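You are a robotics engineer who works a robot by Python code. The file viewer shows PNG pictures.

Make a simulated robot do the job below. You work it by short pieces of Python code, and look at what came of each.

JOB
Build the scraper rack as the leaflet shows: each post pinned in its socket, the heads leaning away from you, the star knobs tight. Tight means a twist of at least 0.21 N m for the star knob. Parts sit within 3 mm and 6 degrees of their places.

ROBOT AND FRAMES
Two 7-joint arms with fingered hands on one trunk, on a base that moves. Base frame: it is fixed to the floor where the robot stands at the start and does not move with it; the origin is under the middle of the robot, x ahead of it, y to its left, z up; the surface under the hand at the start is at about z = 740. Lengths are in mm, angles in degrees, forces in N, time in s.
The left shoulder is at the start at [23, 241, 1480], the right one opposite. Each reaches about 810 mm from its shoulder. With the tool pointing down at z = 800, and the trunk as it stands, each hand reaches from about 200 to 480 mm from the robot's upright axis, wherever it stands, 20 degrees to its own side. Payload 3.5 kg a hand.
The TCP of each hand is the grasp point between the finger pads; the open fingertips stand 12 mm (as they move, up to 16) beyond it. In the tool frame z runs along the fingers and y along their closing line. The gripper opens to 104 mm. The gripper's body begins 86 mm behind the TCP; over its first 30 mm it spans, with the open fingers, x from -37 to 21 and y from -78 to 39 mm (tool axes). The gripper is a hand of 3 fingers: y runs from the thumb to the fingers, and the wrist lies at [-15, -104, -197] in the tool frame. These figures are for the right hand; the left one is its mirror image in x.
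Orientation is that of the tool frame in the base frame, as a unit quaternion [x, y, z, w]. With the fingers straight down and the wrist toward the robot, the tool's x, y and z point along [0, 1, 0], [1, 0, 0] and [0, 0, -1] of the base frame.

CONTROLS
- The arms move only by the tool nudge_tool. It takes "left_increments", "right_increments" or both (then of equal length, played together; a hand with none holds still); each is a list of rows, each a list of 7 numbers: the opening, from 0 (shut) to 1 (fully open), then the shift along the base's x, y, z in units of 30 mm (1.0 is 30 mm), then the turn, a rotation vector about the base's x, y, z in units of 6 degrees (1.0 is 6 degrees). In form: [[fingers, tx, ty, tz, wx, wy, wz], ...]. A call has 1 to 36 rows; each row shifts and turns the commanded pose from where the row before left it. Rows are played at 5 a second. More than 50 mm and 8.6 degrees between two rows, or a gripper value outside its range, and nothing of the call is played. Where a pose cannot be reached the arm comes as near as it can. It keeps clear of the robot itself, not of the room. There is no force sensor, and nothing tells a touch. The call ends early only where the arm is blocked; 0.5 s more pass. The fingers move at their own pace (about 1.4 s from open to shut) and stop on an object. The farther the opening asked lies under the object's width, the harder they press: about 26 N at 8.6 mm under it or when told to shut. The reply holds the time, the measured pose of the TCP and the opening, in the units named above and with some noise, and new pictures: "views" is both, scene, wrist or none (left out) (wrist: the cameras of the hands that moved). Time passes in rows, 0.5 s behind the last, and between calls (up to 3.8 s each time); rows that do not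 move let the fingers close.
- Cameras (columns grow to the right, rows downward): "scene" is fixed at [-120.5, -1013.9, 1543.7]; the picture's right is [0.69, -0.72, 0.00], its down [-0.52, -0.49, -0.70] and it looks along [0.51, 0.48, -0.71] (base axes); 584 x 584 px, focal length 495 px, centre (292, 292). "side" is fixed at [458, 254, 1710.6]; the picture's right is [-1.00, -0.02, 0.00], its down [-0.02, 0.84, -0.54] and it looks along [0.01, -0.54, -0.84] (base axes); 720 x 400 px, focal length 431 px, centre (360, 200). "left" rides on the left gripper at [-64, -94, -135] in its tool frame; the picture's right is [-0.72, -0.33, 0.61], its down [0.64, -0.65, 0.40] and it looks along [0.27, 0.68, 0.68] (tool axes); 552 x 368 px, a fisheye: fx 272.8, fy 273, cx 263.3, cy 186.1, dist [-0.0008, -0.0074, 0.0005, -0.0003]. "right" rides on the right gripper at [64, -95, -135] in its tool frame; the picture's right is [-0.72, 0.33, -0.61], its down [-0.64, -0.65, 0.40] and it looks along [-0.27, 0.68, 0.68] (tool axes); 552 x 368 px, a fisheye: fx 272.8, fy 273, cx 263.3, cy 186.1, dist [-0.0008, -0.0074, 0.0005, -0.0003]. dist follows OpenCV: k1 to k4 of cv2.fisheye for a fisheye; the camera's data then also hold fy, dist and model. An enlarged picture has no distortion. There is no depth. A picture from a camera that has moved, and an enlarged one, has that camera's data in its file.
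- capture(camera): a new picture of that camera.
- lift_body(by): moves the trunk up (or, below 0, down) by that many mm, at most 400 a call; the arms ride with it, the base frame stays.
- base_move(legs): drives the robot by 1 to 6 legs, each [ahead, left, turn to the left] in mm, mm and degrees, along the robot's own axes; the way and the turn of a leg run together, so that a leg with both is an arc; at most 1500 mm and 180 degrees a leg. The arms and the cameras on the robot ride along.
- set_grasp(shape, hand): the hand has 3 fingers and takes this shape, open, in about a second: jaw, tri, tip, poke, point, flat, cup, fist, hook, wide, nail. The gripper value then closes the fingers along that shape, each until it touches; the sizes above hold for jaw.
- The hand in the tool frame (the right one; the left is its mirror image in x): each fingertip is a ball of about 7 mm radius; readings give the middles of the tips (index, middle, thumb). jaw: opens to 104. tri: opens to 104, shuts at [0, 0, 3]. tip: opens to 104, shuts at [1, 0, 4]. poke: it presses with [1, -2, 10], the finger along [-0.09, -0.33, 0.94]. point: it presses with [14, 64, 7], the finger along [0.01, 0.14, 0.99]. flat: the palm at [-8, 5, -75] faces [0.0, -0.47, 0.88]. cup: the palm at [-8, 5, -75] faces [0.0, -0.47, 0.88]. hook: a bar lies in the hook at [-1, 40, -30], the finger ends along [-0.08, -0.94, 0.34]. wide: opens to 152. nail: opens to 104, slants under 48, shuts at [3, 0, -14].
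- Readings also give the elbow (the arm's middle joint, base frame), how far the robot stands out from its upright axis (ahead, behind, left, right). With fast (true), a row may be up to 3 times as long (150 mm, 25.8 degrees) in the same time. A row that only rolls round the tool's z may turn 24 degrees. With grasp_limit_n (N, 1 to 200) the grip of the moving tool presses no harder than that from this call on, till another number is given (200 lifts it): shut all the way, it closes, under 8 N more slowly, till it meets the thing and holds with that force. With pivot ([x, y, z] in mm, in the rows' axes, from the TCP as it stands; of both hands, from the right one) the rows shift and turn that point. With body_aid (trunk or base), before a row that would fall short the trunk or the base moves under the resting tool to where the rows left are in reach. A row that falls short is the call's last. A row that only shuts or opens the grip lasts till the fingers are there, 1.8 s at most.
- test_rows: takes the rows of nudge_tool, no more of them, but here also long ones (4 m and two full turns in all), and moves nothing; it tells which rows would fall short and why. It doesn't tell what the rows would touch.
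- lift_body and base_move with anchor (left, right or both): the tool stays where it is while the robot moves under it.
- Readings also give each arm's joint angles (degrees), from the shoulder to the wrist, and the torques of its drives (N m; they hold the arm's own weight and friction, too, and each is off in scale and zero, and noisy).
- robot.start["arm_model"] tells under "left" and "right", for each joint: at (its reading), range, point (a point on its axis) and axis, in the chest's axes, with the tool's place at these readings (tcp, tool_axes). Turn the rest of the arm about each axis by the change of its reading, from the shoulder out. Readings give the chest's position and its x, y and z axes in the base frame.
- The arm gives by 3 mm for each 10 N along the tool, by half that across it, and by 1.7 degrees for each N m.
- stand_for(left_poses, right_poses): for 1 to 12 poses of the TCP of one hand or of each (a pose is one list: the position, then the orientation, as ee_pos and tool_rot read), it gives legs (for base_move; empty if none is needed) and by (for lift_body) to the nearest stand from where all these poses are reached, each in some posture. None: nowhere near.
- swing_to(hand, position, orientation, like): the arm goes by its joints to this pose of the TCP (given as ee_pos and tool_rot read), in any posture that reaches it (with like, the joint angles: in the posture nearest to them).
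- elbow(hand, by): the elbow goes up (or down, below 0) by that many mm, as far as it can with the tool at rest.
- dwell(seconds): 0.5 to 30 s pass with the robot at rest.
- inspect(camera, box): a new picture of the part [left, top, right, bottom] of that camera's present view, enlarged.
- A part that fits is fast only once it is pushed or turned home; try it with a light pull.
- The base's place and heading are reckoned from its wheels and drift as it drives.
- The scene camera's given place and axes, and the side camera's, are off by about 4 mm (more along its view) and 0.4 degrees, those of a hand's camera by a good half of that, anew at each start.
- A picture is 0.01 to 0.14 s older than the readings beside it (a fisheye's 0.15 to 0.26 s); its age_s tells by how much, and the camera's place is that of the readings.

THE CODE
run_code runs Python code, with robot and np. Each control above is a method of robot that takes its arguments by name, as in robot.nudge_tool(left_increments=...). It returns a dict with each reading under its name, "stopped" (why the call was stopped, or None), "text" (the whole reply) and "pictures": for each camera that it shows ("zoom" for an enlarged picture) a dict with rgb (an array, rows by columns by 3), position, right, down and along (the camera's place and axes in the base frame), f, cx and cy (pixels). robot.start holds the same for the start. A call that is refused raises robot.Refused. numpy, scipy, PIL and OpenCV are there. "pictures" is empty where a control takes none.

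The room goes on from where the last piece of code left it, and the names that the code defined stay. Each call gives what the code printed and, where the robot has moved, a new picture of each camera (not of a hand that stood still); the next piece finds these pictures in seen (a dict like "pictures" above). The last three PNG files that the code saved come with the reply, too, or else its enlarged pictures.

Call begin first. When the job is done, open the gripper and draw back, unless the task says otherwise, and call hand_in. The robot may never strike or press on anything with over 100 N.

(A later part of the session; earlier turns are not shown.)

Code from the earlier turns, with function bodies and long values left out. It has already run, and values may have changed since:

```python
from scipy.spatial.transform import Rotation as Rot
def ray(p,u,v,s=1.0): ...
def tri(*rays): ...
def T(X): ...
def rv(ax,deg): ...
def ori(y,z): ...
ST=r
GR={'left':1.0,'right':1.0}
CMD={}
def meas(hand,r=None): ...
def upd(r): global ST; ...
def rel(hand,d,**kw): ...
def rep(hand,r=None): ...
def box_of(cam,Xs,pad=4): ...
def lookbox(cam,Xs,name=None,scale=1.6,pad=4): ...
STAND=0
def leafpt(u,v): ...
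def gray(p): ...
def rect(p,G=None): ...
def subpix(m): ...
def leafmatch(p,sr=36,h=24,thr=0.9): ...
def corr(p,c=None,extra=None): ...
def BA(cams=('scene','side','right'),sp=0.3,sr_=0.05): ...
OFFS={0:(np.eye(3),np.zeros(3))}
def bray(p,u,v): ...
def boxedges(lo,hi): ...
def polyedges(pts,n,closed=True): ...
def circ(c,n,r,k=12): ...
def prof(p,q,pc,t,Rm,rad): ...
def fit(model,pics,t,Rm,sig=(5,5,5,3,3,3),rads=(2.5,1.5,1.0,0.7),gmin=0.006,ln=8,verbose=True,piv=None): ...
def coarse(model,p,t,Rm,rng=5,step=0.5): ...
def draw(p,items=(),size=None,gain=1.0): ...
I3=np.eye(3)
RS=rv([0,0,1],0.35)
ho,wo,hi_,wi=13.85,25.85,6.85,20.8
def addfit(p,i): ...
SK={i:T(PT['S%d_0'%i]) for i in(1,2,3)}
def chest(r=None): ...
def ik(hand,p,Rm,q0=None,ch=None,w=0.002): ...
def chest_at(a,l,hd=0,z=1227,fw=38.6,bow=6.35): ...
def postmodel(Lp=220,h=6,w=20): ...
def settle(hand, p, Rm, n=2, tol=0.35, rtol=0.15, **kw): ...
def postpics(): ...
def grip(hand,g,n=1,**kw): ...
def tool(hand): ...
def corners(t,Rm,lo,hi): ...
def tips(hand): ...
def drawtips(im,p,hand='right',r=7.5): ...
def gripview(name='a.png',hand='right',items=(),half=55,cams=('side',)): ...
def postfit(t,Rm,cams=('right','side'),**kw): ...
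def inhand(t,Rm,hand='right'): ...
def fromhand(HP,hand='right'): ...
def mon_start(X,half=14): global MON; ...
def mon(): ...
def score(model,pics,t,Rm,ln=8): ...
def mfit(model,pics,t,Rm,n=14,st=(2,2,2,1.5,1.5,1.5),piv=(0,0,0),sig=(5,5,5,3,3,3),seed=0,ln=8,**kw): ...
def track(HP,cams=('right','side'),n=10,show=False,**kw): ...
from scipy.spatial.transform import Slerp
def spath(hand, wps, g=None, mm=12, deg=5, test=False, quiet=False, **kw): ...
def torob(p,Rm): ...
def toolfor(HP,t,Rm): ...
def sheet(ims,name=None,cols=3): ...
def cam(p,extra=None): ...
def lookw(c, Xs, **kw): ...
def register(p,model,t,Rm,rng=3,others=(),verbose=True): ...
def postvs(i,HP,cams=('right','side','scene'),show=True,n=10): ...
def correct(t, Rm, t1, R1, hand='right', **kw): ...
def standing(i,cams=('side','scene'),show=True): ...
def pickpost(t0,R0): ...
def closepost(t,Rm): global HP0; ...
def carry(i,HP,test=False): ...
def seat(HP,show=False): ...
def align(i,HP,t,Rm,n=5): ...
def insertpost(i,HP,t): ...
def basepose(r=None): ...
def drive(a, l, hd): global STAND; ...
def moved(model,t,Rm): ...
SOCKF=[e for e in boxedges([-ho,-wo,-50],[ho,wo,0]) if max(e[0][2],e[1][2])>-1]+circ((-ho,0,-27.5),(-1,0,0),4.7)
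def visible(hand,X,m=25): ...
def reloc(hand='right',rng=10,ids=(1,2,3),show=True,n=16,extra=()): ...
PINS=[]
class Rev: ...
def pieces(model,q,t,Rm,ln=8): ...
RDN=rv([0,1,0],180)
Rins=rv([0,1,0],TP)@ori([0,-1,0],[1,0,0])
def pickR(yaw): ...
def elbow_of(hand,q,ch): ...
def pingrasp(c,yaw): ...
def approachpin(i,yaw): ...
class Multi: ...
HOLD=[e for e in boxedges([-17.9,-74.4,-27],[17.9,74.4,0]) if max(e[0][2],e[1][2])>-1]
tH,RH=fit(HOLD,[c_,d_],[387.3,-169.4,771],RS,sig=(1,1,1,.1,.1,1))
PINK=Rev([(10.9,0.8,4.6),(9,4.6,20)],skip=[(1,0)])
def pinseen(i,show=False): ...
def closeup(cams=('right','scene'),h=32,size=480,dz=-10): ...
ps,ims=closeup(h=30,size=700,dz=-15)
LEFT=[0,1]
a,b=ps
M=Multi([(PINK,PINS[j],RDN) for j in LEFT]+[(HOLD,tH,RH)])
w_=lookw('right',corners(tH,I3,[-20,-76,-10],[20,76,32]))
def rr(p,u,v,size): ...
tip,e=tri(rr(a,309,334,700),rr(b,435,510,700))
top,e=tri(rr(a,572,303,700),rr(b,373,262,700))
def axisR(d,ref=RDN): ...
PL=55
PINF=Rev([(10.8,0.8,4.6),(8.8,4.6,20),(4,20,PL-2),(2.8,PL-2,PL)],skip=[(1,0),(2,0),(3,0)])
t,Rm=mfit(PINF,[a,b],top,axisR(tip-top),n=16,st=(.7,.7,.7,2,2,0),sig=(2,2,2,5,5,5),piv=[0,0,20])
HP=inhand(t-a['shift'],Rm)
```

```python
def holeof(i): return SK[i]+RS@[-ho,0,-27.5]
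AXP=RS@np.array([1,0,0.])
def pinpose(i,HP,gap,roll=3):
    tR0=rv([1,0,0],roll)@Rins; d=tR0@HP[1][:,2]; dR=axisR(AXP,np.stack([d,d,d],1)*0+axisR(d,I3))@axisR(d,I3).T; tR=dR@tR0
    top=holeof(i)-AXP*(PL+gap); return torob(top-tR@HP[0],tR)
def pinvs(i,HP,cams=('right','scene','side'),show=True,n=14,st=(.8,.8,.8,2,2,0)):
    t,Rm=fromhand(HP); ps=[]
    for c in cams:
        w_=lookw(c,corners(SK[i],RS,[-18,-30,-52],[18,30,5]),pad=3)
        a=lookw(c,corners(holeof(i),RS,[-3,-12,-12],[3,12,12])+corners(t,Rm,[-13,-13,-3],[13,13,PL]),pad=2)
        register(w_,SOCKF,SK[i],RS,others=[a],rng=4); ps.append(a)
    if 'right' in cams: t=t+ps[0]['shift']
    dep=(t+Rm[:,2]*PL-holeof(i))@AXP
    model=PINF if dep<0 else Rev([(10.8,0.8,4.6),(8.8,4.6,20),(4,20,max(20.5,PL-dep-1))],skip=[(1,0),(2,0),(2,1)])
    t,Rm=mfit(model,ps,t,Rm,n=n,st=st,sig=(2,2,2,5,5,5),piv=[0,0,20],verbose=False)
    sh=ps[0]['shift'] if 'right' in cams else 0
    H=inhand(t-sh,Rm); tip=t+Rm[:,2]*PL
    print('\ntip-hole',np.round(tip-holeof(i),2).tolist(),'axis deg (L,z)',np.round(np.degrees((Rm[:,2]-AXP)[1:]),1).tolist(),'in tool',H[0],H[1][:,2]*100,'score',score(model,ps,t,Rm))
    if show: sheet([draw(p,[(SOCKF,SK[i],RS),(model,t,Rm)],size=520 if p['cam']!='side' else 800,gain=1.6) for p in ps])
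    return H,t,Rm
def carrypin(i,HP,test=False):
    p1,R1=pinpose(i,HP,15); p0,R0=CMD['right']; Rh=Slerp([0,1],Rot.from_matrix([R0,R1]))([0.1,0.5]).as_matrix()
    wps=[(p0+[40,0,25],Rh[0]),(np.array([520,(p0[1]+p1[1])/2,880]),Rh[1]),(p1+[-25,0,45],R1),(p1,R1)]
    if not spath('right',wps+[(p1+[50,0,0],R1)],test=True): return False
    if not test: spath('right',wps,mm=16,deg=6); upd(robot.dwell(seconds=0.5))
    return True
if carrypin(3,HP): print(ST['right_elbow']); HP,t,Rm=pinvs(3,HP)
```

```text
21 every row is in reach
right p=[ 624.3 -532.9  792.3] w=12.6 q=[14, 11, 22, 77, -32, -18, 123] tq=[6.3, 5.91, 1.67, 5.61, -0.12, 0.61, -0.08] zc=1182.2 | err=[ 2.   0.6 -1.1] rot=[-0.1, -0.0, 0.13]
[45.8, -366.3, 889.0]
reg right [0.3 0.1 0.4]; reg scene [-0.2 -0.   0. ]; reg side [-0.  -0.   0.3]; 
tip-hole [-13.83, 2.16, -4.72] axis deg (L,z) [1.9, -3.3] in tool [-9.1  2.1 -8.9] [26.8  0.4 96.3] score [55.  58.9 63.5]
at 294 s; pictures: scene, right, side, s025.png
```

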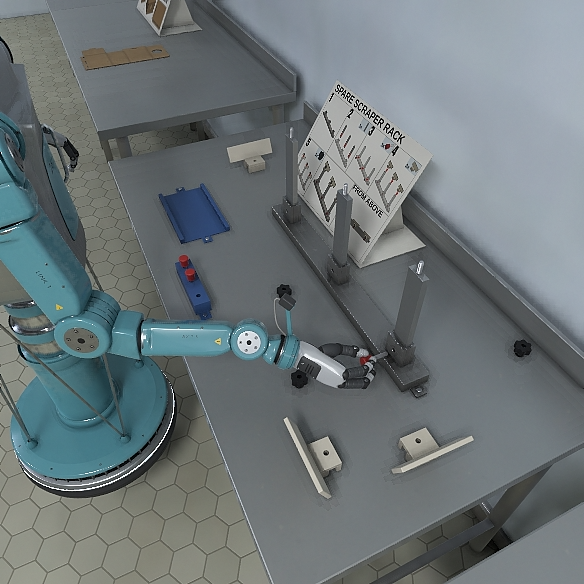

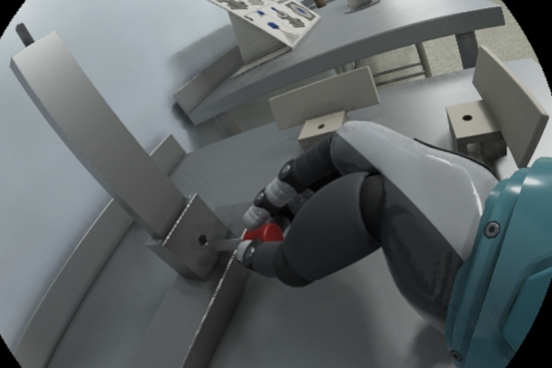

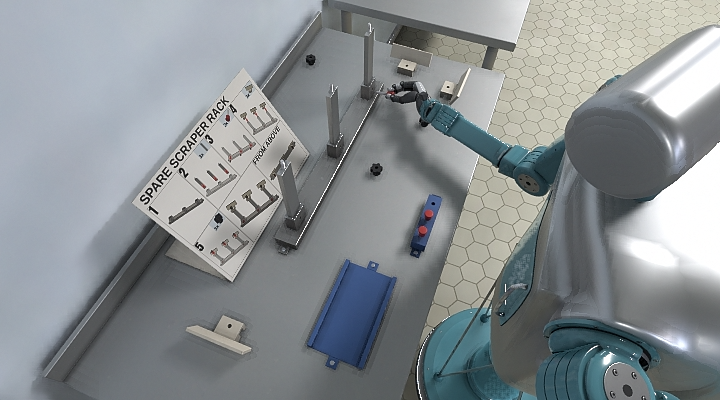

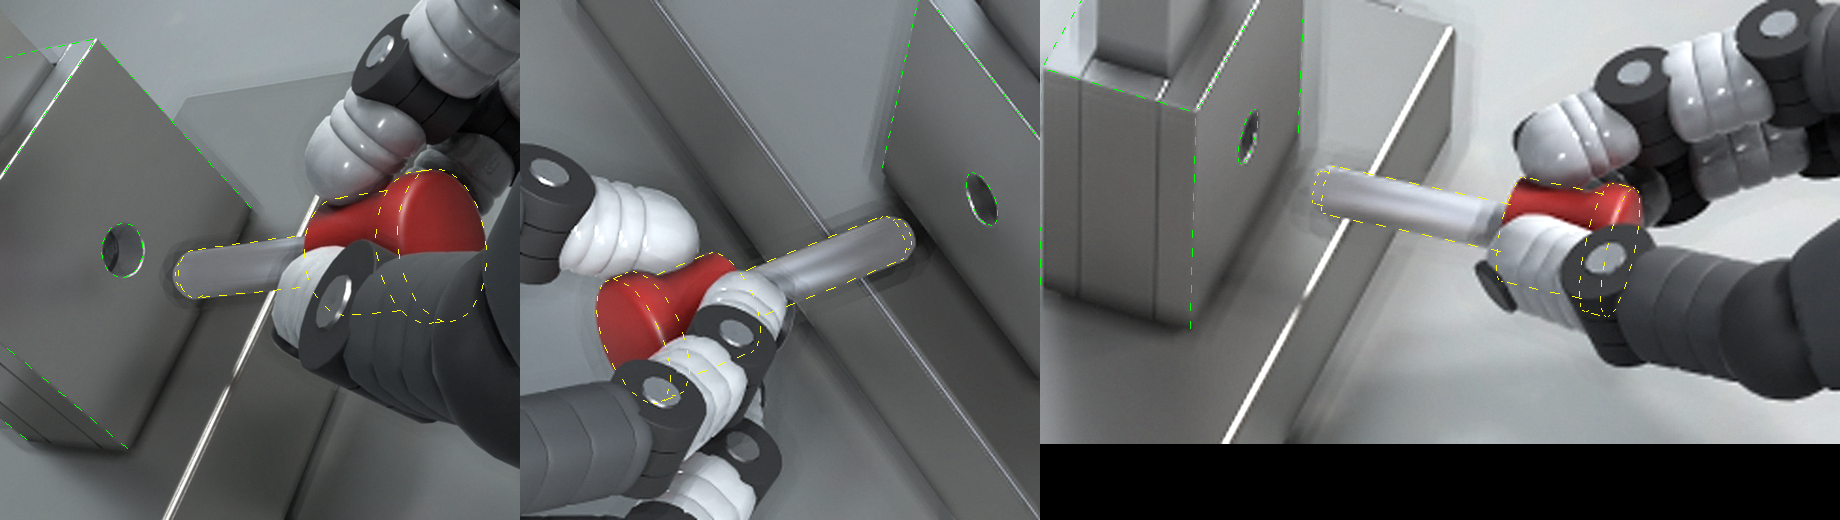

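```python
def pinalign(i,HP,t,Rm,gaps=(7,3,3,3,3),tol=0.55):
    for k,gap in enumerate(gaps):
        ang=np.degrees(np.arccos(min(1,Rm[:,2]@AXP))); R1=axisR(AXP,Rm) if ang>1.2 else Rm
        t1=holeof(i)-AXP*gap-R1[:,2]*PL
        correct(t,Rm,t1,R1,mm=4,deg=2,quiet=True); upd(robot.dwell(seconds=0.5)); HP,t,Rm=pinvs(i,HP,show=False,n=8)
        e=t+Rm[:,2]*PL-holeof(i)
        if k>0 and np.hypot(e[1],e[2])<tol: break
    return HP,t,Rm,e
HP,t,Rm,e=pinalign(3,HP,t,Rm); rep('right'); HP,t,Rm=pinvs(3,HP)
```

```text
reg right [-0.8  0.4 -1. ]; reg scene [-0.3 -0.1 -0. ]; reg side [-0.  -0.1  0.3]; 
tip-hole [-7.15, 0.26, -1.43] axis deg (L,z) [-0.3, -0.8] in tool [-7.4  1.8 -6.8] [25.9  1.3 96.6] score [53.1 56.2 63.4]
reg right [ 0.3 -0.8 -1. ]; reg scene [-0.2  0.   0.1]; reg side [-0.  -0.   0.2]; 
tip-hole [-2.48, 0.5, 0.31] axis deg (L,z) [-0.2, -0.8] in tool [-7.   0.1 -9.4] [25.8  0.9 96.6] score [55.4 55.7 66.1]
reg right [-0.6 -0.6 -0. ]; reg scene [-0.1  0.1  0.1]; reg side [-0.  -0.   0.3]; 
tip-hole [-3.23, -0.47, 0.21] axis deg (L,z) [-0.4, -0.9] in tool [-7.4 -0.5 -9. ] [25.7  1.5 96.6] score [53.9 56.4 64.2]
right p=[ 635.1 -535.3  794. ] w=12.8 q=[18, 7, 27, 74, -38, -13, 123] tq=[7.21, 5.0, 0.99, 5.61, -0.07, 0.7, -0.03] zc=1182.2 | err=[ 2.8 -0.2 -2.7] rot=[-0.1, 0.33, 0.33]
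reg right [-0.6 -0.6 -0. ]; reg scene [-0.1  0.   0.1]; reg side [-0.  -0.   0.3]; 
tip-hole [-3.14, -0.33, 0.33] axis deg (L,z) [-0.1, -0.7] in tool [-7.4 -0.3 -8.9] [26.1  0.9 96.5] score [55.6 55.9 62.4]
at 299 s; pictures: scene, right, side, s026.png
```

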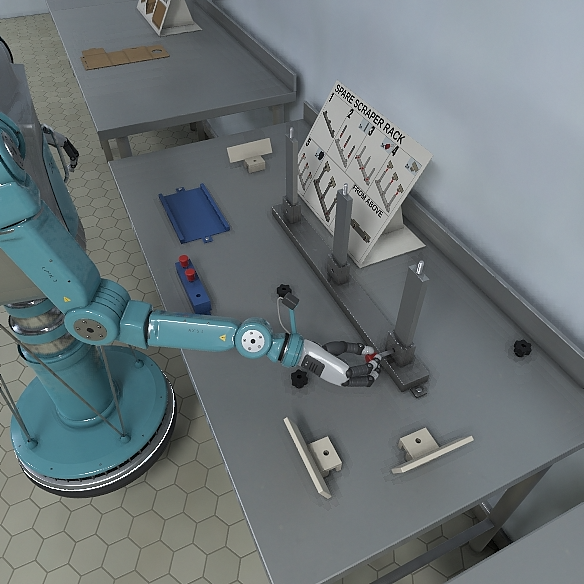

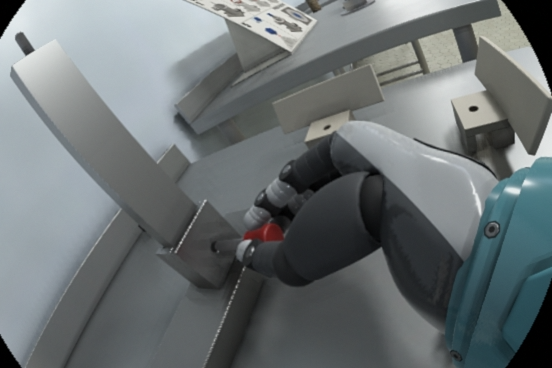

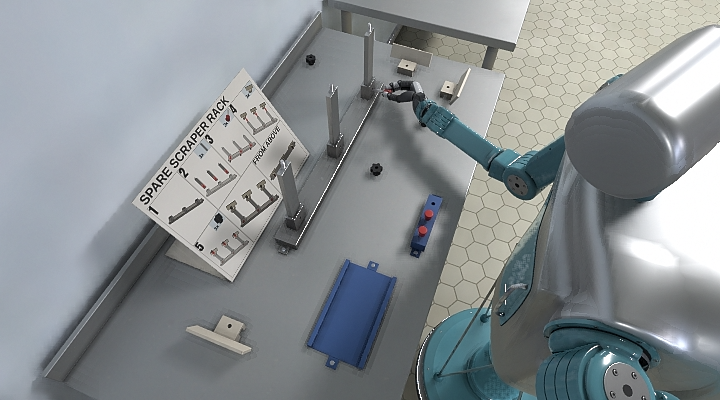

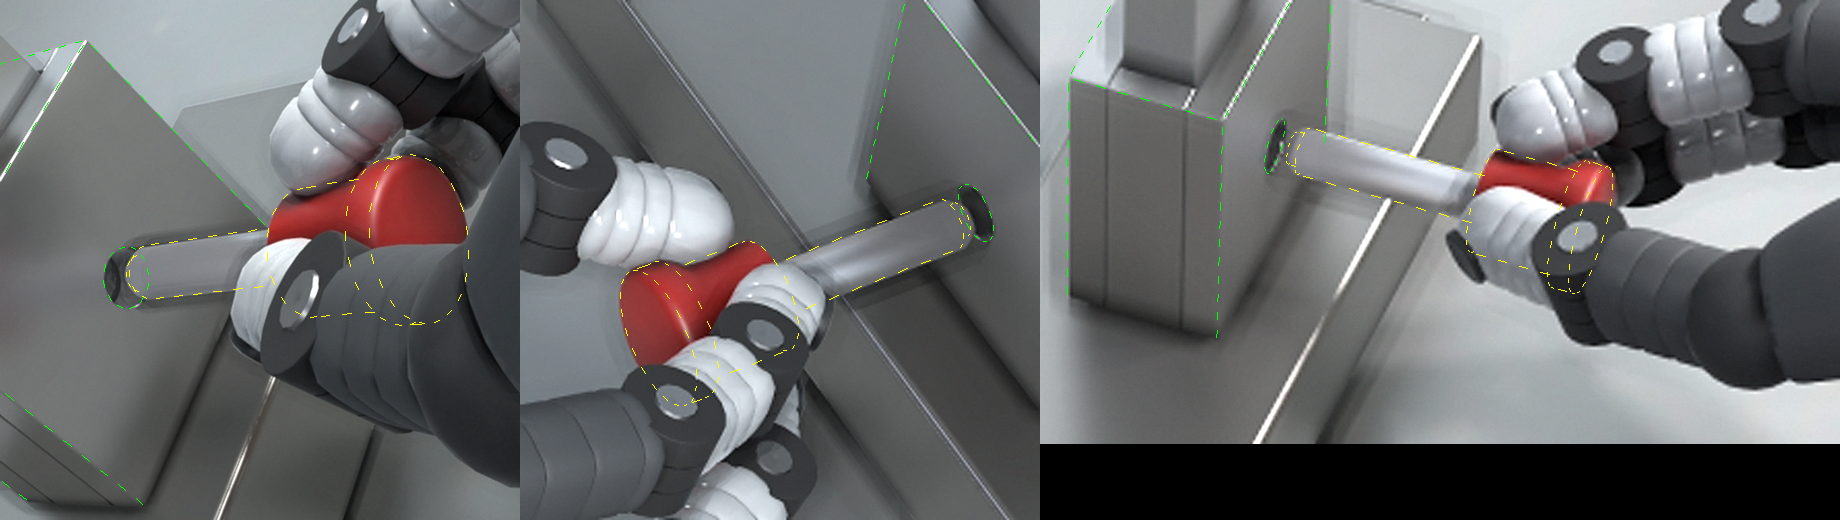

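```python
def pinpush(i,HP,t,Rm,depths=(5,13,22,31)):
    for dep in depths:
        e=t+Rm[:,2]*PL-holeof(i); d=dep-e@AXP
        spath('right',[(CMD['right'][0]+OFFS[STAND][0].T@(AXP*d),None)],mm=2.5); upd(robot.dwell(seconds=0.5))
        HP,t,Rm=pinvs(i,HP,show=False,n=8); e=t+Rm[:,2]*PL-holeof(i)
        if e@AXP<dep-3: print('HELD UP'); break
    return HP,t,Rm
HP,t,Rm=pinpush(3,HP,t,Rm); HP,t,Rm=pinvs(3,HP)
```

```text
right p=[ 640.9 -534.7  795.1] w=12.8 q=[20, 6, 28, 72, -39, -12, 123] tq=[7.61, 5.71, 0.83, 5.4, -0.03, 0.67, -0.04] zc=1182.2 | err=[ 0.5  0.3 -1.6] rot=[-0.18, 0.25, 0.25]
reg right [-0.2 -0.5 -0.4]; reg scene [-0.1  0.   0.1]; reg side [-0.  -0.   0.3]; 
tip-hole [3.97, -0.48, -0.4] axis deg (L,z) [-0.1, -1.4] in tool [-7.7  0.4 -7.8] [24.7  0.9 96.9] score [44.1 47.1 55.5]
right p=[ 649.8 -534.2  796.2] w=12.8 q=[22, 6, 28, 70, -40, -12, 123] tq=[8.14, 4.77, 0.96, 5.29, -0.15, 0.77, -0.06] zc=1182.2 | err=[ 0.4  0.7 -0.5] rot=[-0.18, 0.25, 0.25]
reg right [-0.6 -1.1  0.4]; reg scene [-0.2 -0.1  0. ]; reg side [-0.  -0.   0.3]; 
tip-hole [12.59, -0.49, -0.21] axis deg (L,z) [-0.3, -1.3] in tool [-9.6  0.5 -7.3] [24.9  1.2 96.8] score [40.2 42.1 48.6]
right p=[ 660.6 -534.4  795.3] w=12.8 q=[25, 6, 30, 67, -42, -10, 122] tq=[8.44, 5.53, 0.52, 5.35, -0.08, 0.7, -0.04] zc=1182.2 | err=[ 1.8  0.5 -1.4] rot=[0.02, 0.19, 0.39]
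reg right [ 1.6 -0.6  0.3]; reg scene [-0.1  0.   0.1]; reg side [-0.  -0.   0.3]; 
tip-hole [22.69, 0.4, -1.09] axis deg (L,z) [1.0, -1.6] in tool [-10.1   0.9 -10.1] [24.1 -1.1 97. ] score [34.5 36.3 43.7]
right p=[ 668.  -533.9  794.8] w=12.8 q=[27, 5, 31, 65, -44, -9, 122] tq=[8.88, 4.45, 0.33, 5.33, -0.1, 0.75, -0.05] zc=1182.2 | err=[ 0.9  1.  -1.9] rot=[-0.1, 0.18, 0.17]
reg right [-2.1 -1.6  0.2]; reg scene [-0.1  0.1  0.2]; reg side [ 0.  -0.1  0.3]; 
tip-hole [30.74, 3.05, 0.62] axis deg (L,z) [4.2, 1.3] in tool [-9.1  1.  -5.8] [28.7 -6.9 95.5] score [34.1 37.9 43. ]
reg right [-1.8 -1.7  0.3]; reg scene [-0.1  0.   0.2]; reg side [ 0.  -0.   0.3]; 
tip-hole [30.81, 3.05, 0.27] axis deg (L,z) [4.2, 0.8] in tool [-9.2  1.1 -5.9] [27.9 -7.  95.8] score [33.6 35.9 42.8]
at 306 s; pictures: scene, right, side, s027.png
```

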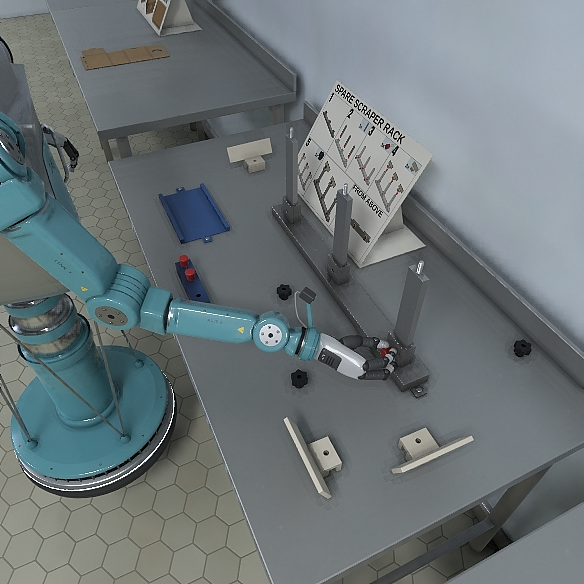

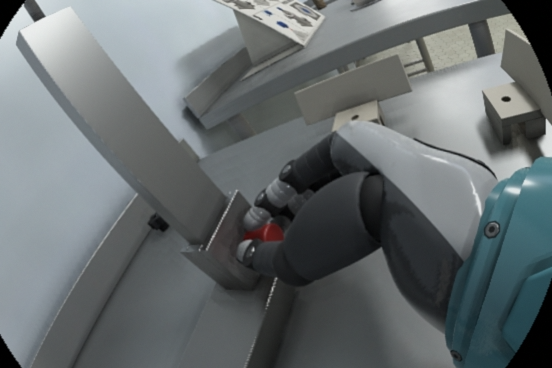

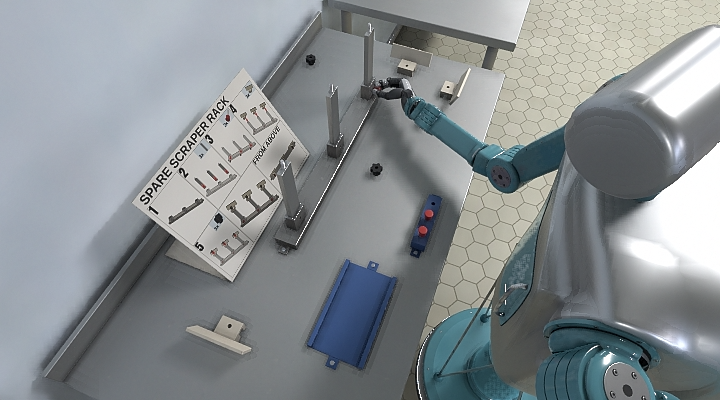

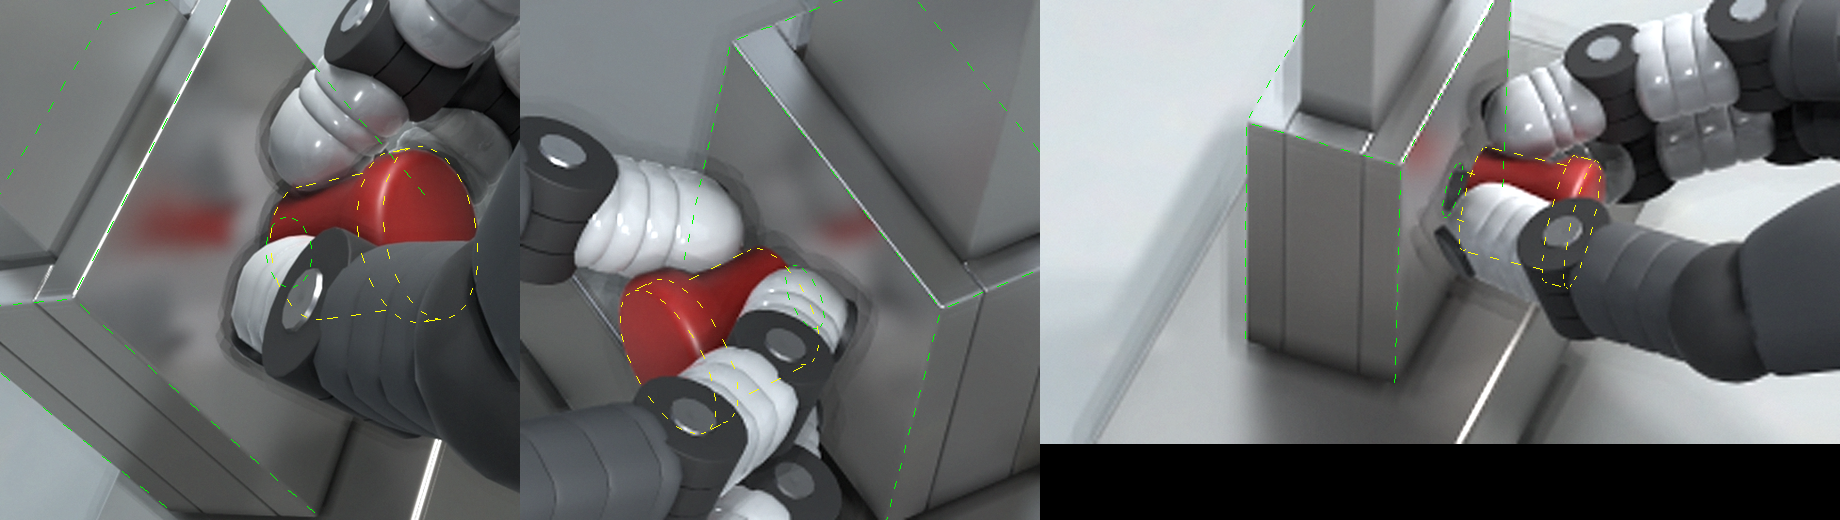

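```python
def pindepth(i,cams=('right','scene','side'),show=True,dep0=33):
    ps=[]; t=holeof(i)-AXP*(PL-dep0); Rm=axisR(AXP)
    for c in cams:
        w_=lookw(c,corners(SK[i],RS,[-18,-30,-52],[18,30,5]),pad=3); a=lookw(c,corners(holeof(i),RS,[-30,-16,-16],[3,16,16]),pad=2)
        register(w_,SOCKF,SK[i],RS,others=[a],rng=4,verbose=False); ps.append(a)
    t,Rm=mfit(PINK,ps,t,Rm,n=12,st=(2,.4,.4,0,0.5,0.5),sig=(5,.7,.7,1,1,1),piv=[0,0,20],verbose=False)
    print('pin',i,'knob face - hole',np.round(t+Rm[:,2]*20-holeof(i),2).tolist(),'axis',np.round(np.degrees((Rm[:,2]-AXP)[1:]),1).tolist(),score(PINK,ps,t,Rm))
    if show: sheet([draw(p,[(PINK,t,Rm)],size=440 if p['cam']!='side' else 790,gain=1.6) for p in ps])
    return t,(ps[0]['shift'] if cams[0]=='right' else 0)
PINK=Rev([(10.8,0.8,4.6),(8.8,4.6,20)],skip=[(1,0)])
def shape(s,hand='right'):
    r=upd(robot.set_grasp(shape=s,hand=hand)); GR[hand]=1.0; rep(hand); print(r[hand+'_fingertips'])
grip('right',0.26,3)
spath('right',[(CMD['right'][0]+[-22,0,3],None),(CMD['right'][0]+[-55,0,25],None)],mm=8)
shape('poke')
cap,sh=pindepth(3,dep0=31)
```

```text
right p=[ 667.1 -533.6  795.9] w=27.5 q=[27, 5, 31, 65, -44, -9, 122] tq=[9.18, 4.32, 0.04, 5.37, -0.05, 0.78, -0.05] zc=1182.2 | err=[-0.1  1.2 -0.8] rot=[-0.04, 0.28, 0.07]
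right p=[ 613.8 -533.9  820.1] w=28.2 q=[12, 10, 23, 84, -31, -20, 122] tq=[5.85, 6.15, 1.62, 5.52, -0.11, 0.67, -0.05] zc=1182.0 | err=[ 1.7  0.9 -1.6] rot=[-0.11, 0.27, 0.16]
right p=[ 614.  -534.1  820.3] w=0.0 q=[12, 10, 23, 84, -31, -20, 122] tq=[5.84, 5.48, 1.7, 5.45, -0.11, 0.7, -0.06] zc=1182.0 | err=[ 1.8  0.7 -1.4] rot=[-0.1, 0.18, 0.17]
[[2.8, -0.5, 3.2], [-9.8, -3.3, -42.0], [14.2, 0.0, -37.4]]
pin 3 knob face - hole [-3.8, 0.2, -0.9] axis [-1.7, 2.1] [45.7 45.1 47.6]
at 312 s; pictures: scene, right, side, s028.png
```

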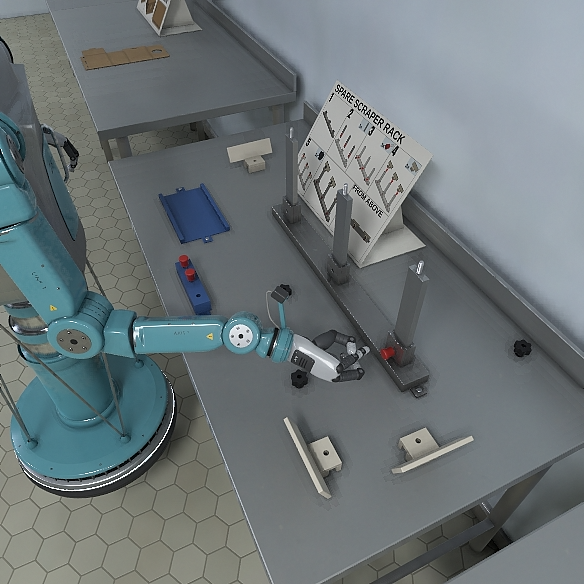

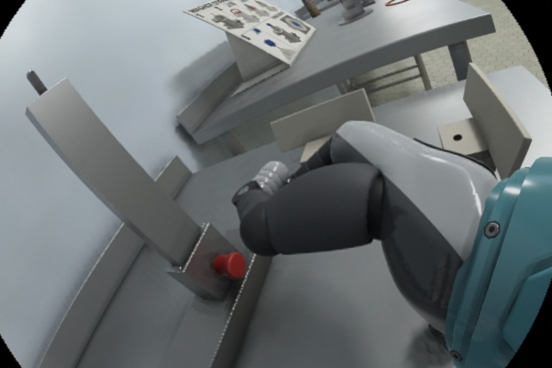

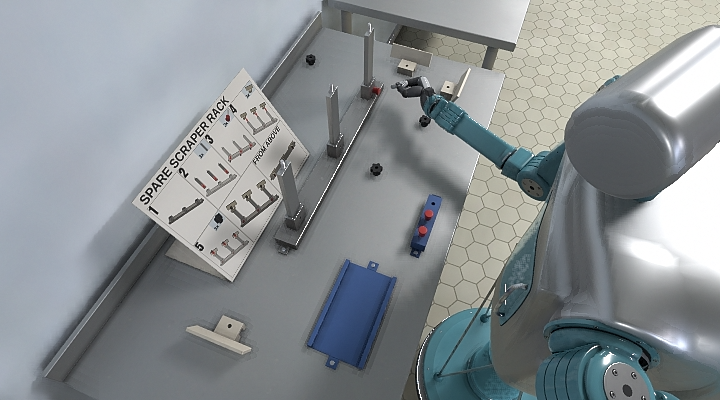

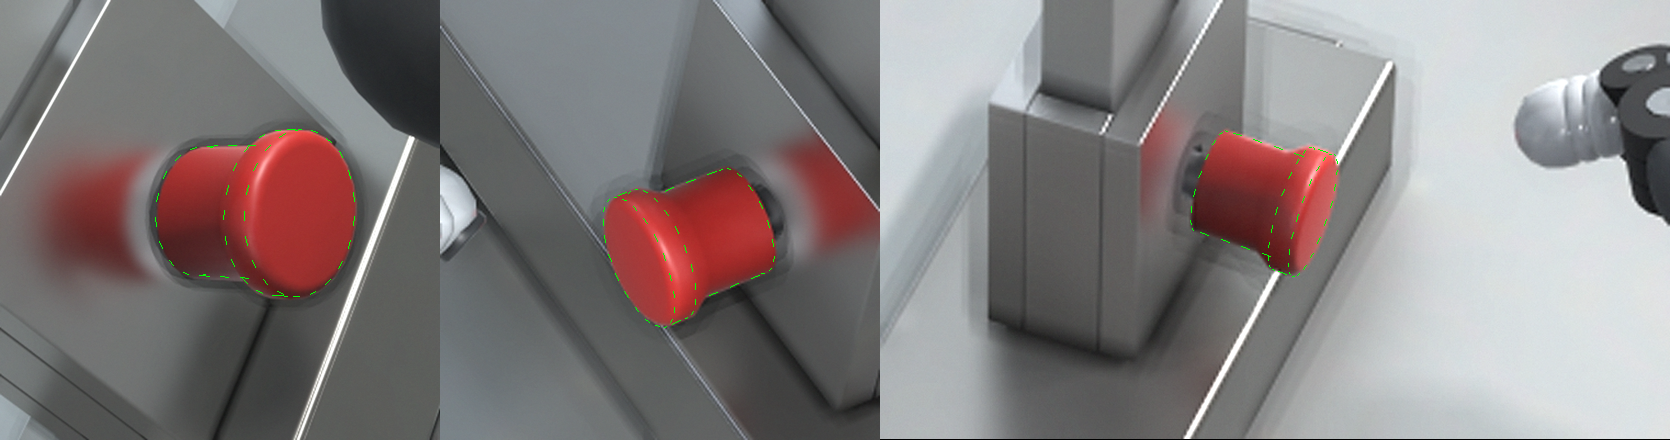

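```python
def pokehome(i,cap,sh,over=3.0):
    R_=rv([0,0,1],8)@rv([0,1,0],24)@ori([0,-1,0],[1,0,0]); ft=np.array(ST['right_fingertips'][0])
    p_,R_=torob(cap-sh-AXP*(6.5+5)-R_@ft,R_); ax=OFFS[STAND][0].T@AXP
    off=CMD['right'][0]-meas('right')[0]
    spath('right',[(p_+off-ax*12+[0,0,5],R_),(p_+off,R_)],mm=8,deg=4,quiet=True); upd(robot.dwell(seconds=0.5)); settle('right',p_,R_,n=1,tol=1.0,rtol=1)
    gap=-(cap+AXP*20-holeof(i))@AXP
    spath('right',[(CMD['right'][0]+ax*(5+gap+over),None)],mm=2); upd(robot.dwell(seconds=0.5)); print(ST['right_fingertips'][0])
    return pindepth(i,dep0=35)
cap,sh=pokehome(3,cap,sh)
```

```text
settled [ 643.8 -535.   784.5] off [ 0.6  0.2 -0.6] [0.01, -0.17, -0.06] cmd-off [-1.6 -1.5  1.4]
right p=[ 650.  -537.9  782.6] w=0.0 q=[18, 20, 12, 69, -26, -18, 121] tq=[10.44, 5.58, 0.95, 6.1, -0.01, 1.59, -0.03] zc=1180.6 | err=[-4.  -1.5 -3.3] rot=[0.07, -0.05, -0.32]
[2.5, -2.1, 2.5]
pin 3 knob face - hole [-0.2, 0.07, -0.19] axis [0.7, 1.9] [42.1 45.  31.1]
at 318 s; pictures: scene, right, side, s029.png
```

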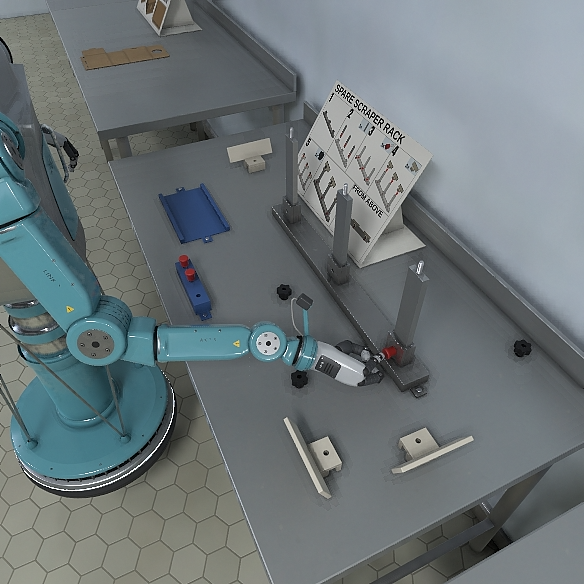

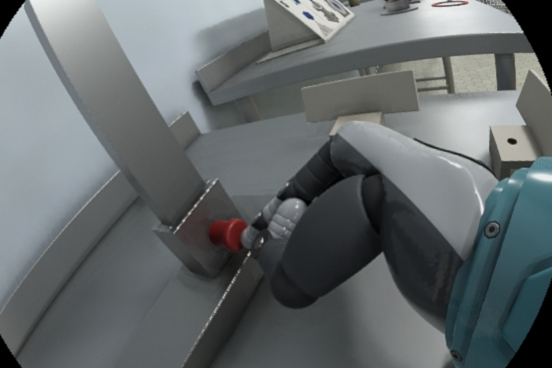

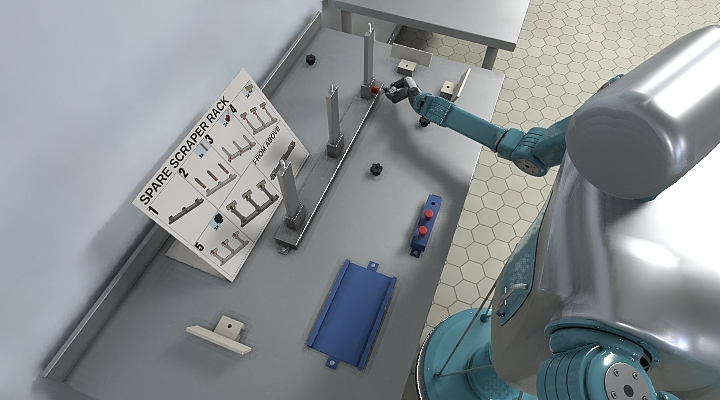

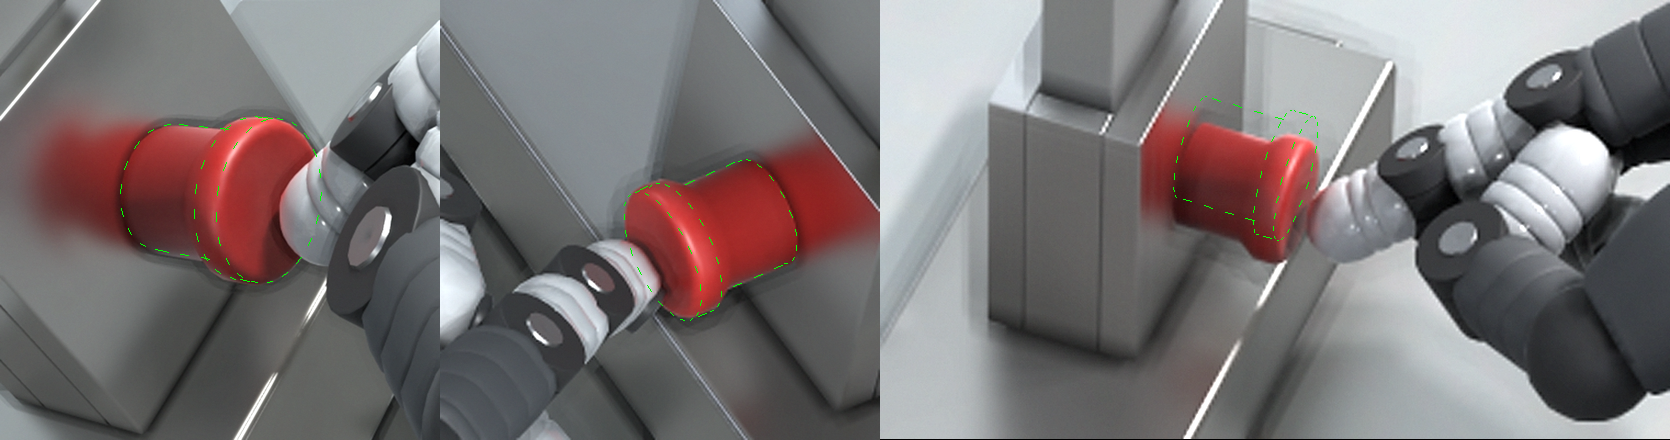

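```python
_reg0=register
def register(p,model,t,Rm,rng=3,others=(),verbose=True):
    return _reg0(p,model,t,Rm,rng=rng if p['cam'] in('left','right') else 0.5,others=others,verbose=verbose)
def leavepin():
    spath('right',[(CMD['right'][0]+[-20,0,3],None),(CMD['right'][0]+[-65,0,70],None)],mm=10,quiet=True); shape('jaw')
def takepin(i,yaw=0):
    p_,R_=pingrasp(PINS[i],yaw); p0,R0=CMD['right']; Rh=Slerp([0,1],Rot.from_matrix([R0,R_]))([0.5,0.9]).as_matrix()
    wps=[(np.array([520,(p0[1]+p_[1])/2,880]),Rh[0]),(p_+[40,0,60],Rh[1]),(p_+[0,0,36],R_)]
    assert spath('right',wps+[(p_,R_)],test=True)
    spath('right',wps,g=0.33,mm=20,deg=7); upd(robot.dwell(seconds=0.5))
    t1,_=pinseen(i); p_,R_=pingrasp(t1,yaw); d=p_-meas('right')[0]
    spath('right',[(CMD['right'][0]+[d[0],d[1],-10],None),(CMD['right'][0]+d,None)],mm=7); upd(robot.dwell(seconds=0.5))
    for k in range(3):
        t1,_=pinseen(i); p_,R_=pingrasp(t1,yaw); d=p_-meas('right')[0]; print('to go',d)
        if np.linalg.norm(d)<0.9: break
        spath('right',[(CMD['right'][0]+d,None)],mm=2,quiet=True); upd(robot.dwell(seconds=0.5))
    grip('right',0.15,3); grip('right',0.09,3); upd(robot.dwell(seconds=0.5)); print(ST['right_fingertips'])
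    H=inhand(t1,RDN); LEFT.remove(i)
    spath('right',[(CMD['right'][0]+[0,0,37],None)],mm=4); upd(robot.dwell(seconds=0.5))
    ps,ims=closeup(h=30,size=500,dz=-15); a,b=ps; a['shift']=PINS[i]-t1
    t,Rm=fromhand(H); t,Rm=mfit(PINF,[a,b],t+a['shift'],Rm,n=20,st=(1,1,1,5,5,0),sig=(2,2,2,8,8,8),piv=[0,0,13])
    sheet([draw(p,[(PINF,t,Rm)],size=500,gain=1.4) for p in (a,b)])
    H=inhand(t-a['shift'],Rm); print(H[0],H[1][:,2]*100); return H
leavepin(); _=pindepth(3,show=False,dep0=35)
HP=takepin(1)
```

```text
right p=[ 589.7 -535.6  855.2] w=94.9 q=[2, 29, 13, 98, -13, -34, 120] tq=[4.59, 7.96, 4.36, 4.82, -0.3, 0.58, -0.03] zc=1182.3 | err=[ 0.7  0.9 -0.7] rot=[0.04, -0.16, -0.21]
[[5.5, 53.8, 3.7], [-10.8, 53.1, 3.8], [2.3, -55.7, 3.1]]
pin 3 knob face - hole [-0.63, -0.39, -0.97] axis [0.9, 1.3] [44.4 44.9 47.6]
17 every row is in reach
right p=[ 390.  -168.6  824.9] w=33.7 q=[13, 16, -54, 134, -33, -114, 30] tq=[3.81, -0.79, 2.44, 4.16, -0.51, 0.37, 0.01] zc=1182.0 | err=[ 1.9 -0.2 -1.4] rot=[-0.13, 0.08, -0.01]
pins seen [ 0.4  1.9 -1.8]
right p=[ 386.3 -167.2  788.5] w=33.7 q=[3, 12, -48, 128, -39, -101, 27] tq=[2.31, -0.67, 1.42, 4.69, -0.39, 0.38, 0.06] zc=1182.3 | err=[-0.1 -0.6 -1. ] rot=[-0.12, 0.04, -0.17]
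pins seen [ 0.8  3.  -2.2]
to go [ 2.6  1.5 -0.7]
pins seen [ 0.6  2.2 -1.7]
to go [-3.2 -2.3  0.9]
pins seen [0.2 2.1 0.7]
to go [0.3 0.3 2.9]
right p=[ 388.5 -165.7  791.9] w=18.2 q=[3, 12, -47, 129, -39, -102, 26] tq=[2.58, -0.65, 1.42, 4.61, -0.49, 0.3, 0.01] zc=1182.3 | err=[ 2.5  1.5 -0.8] rot=[0.0, -0.18, -0.12]
right p=[ 388.4 -165.4  792. ] w=15.2 q=[3, 12, -47, 129, -39, -102, 26] tq=[2.75, -0.85, 1.77, 4.41, -0.63, 0.25, -0.02] zc=1182.3 | err=[ 2.4  1.8 -0.7] rot=[0.0, -0.18, -0.12]
[[6.9, 12.1, 3.2], [-11.0, 15.5, 3.9], [-0.2, -12.1, 1.6]]
right p=[ 386.4 -165.4  828.6] w=14.8 q=[6, 10, -47, 134, -40, -108, 20] tq=[3.41, -1.95, 1.37, 4.5, -0.44, 0.35, 0.0] zc=1182.3 | err=[ 0.3  1.7 -1.1] rot=[0.07, -0.12, -0.3]
fit t [387.39, -166.78, 837.76] rot [-3.12, -178.64, 19.4] shift [-0.06, -0.2, 0.18, 0.44, -0.61, -2.01] [('right', 34, 72, 0.14), ('scene', 49, 77, 0.11)]
[-6.1  2.9 -9. ] [22.  -1.  97.5]
at 342 s; pictures: scene, right, side, s030.png
```

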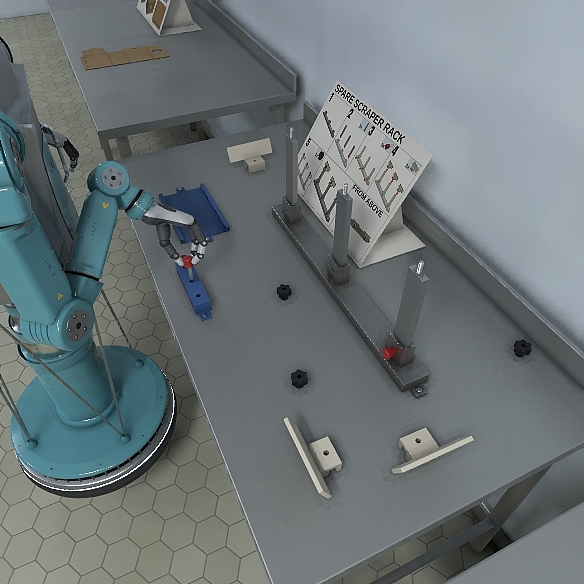

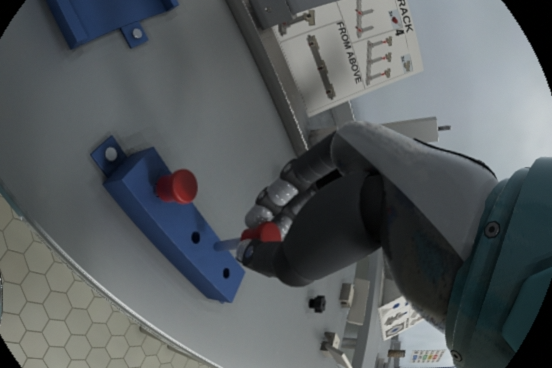

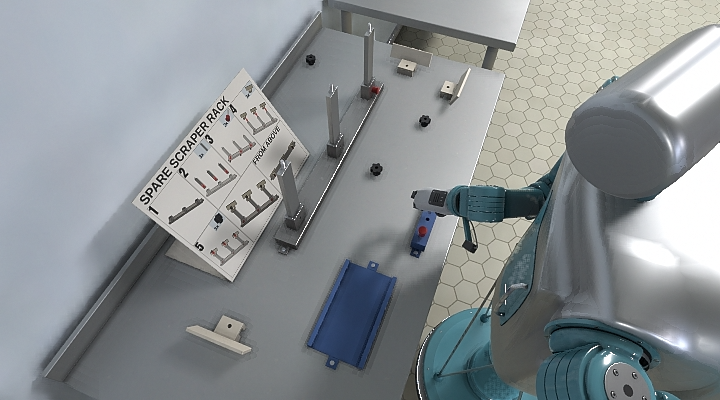

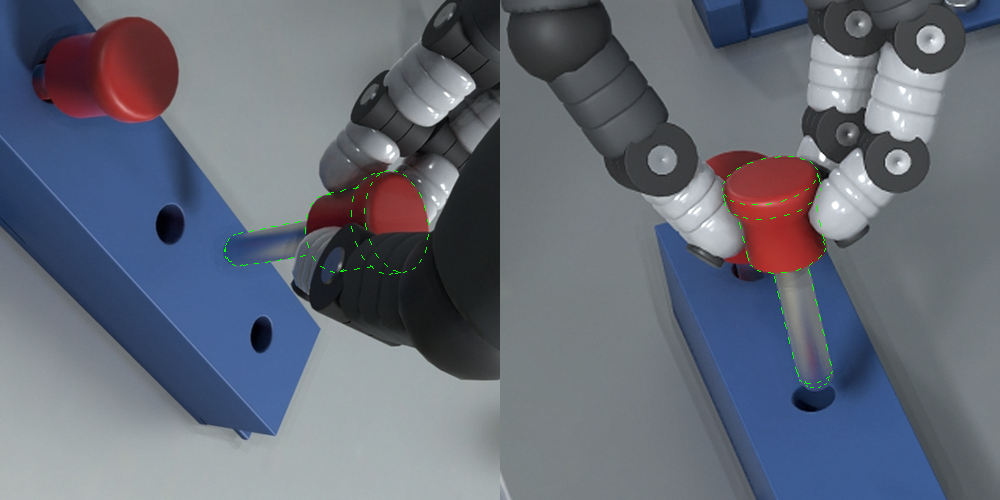

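```python
def pinpose(i,HP,gap,roll=None):
    roll=ROLL if roll is None else roll
    tR0=rv([1,0,0],roll)@Rins; d=tR0@HP[1][:,2]; dR=axisR(AXP,axisR(d,I3))@axisR(d,I3).T; tR=dR@tR0
    top=holeof(i)-AXP*(PL+gap); return torob(top-tR@HP[0],tR)
WR=np.array([-15,-104.4,-197.3])
for ROLL in(3,11):
    p1,R1=pinpose(2,HP,15); print(ROLL,p1,p1+R1@WR,p1+R1@[-11,30,-6])
if carrypin(2,HP):
    tp,tR=tool('right'); print('wrist',tp+tR@WR,'elbow',T(ST['right_elbow'])); HP,t,Rm=pinvs(2,HP)
```

```text
3 [ 620.5 -287.2  793.2] [ 425.1 -183.7  827.7] [ 612.1 -316.6  782.2]
11 [ 620.5 -287.8  793.5] [ 425.2 -190.2  842.2] [ 612.1 -315.4  778.5]
22 every row is in reach
right p=[ 622.3 -286.5  793.5] w=13.5 q=[12, 6, -20, 88, -64, -56, 171] tq=[6.28, -0.02, 1.57, 5.31, -0.61, 0.18, -0.08] zc=1179.4 | err=[ 1.8  1.3 -0. ] rot=[0.13, 0.2, 0.04]
wrist [ 425.3 -186.7  842.7] elbow [ 163.5 -276.2  880. ]
reg right [-0.2 -0.9 -0.4]; reg scene [-0.2 -0.2 -0. ]; reg side [0.2 0.1 0.3]; 
tip-hole [-11.46, 1.27, -0.9] axis deg (L,z) [0.3, -1.4] in tool [-5.1  2.1 -7.1] [20.  -1.1 98. ] score [54.1 59.8 67.6]
at 349 s; pictures: scene, right, side, s031.png
```

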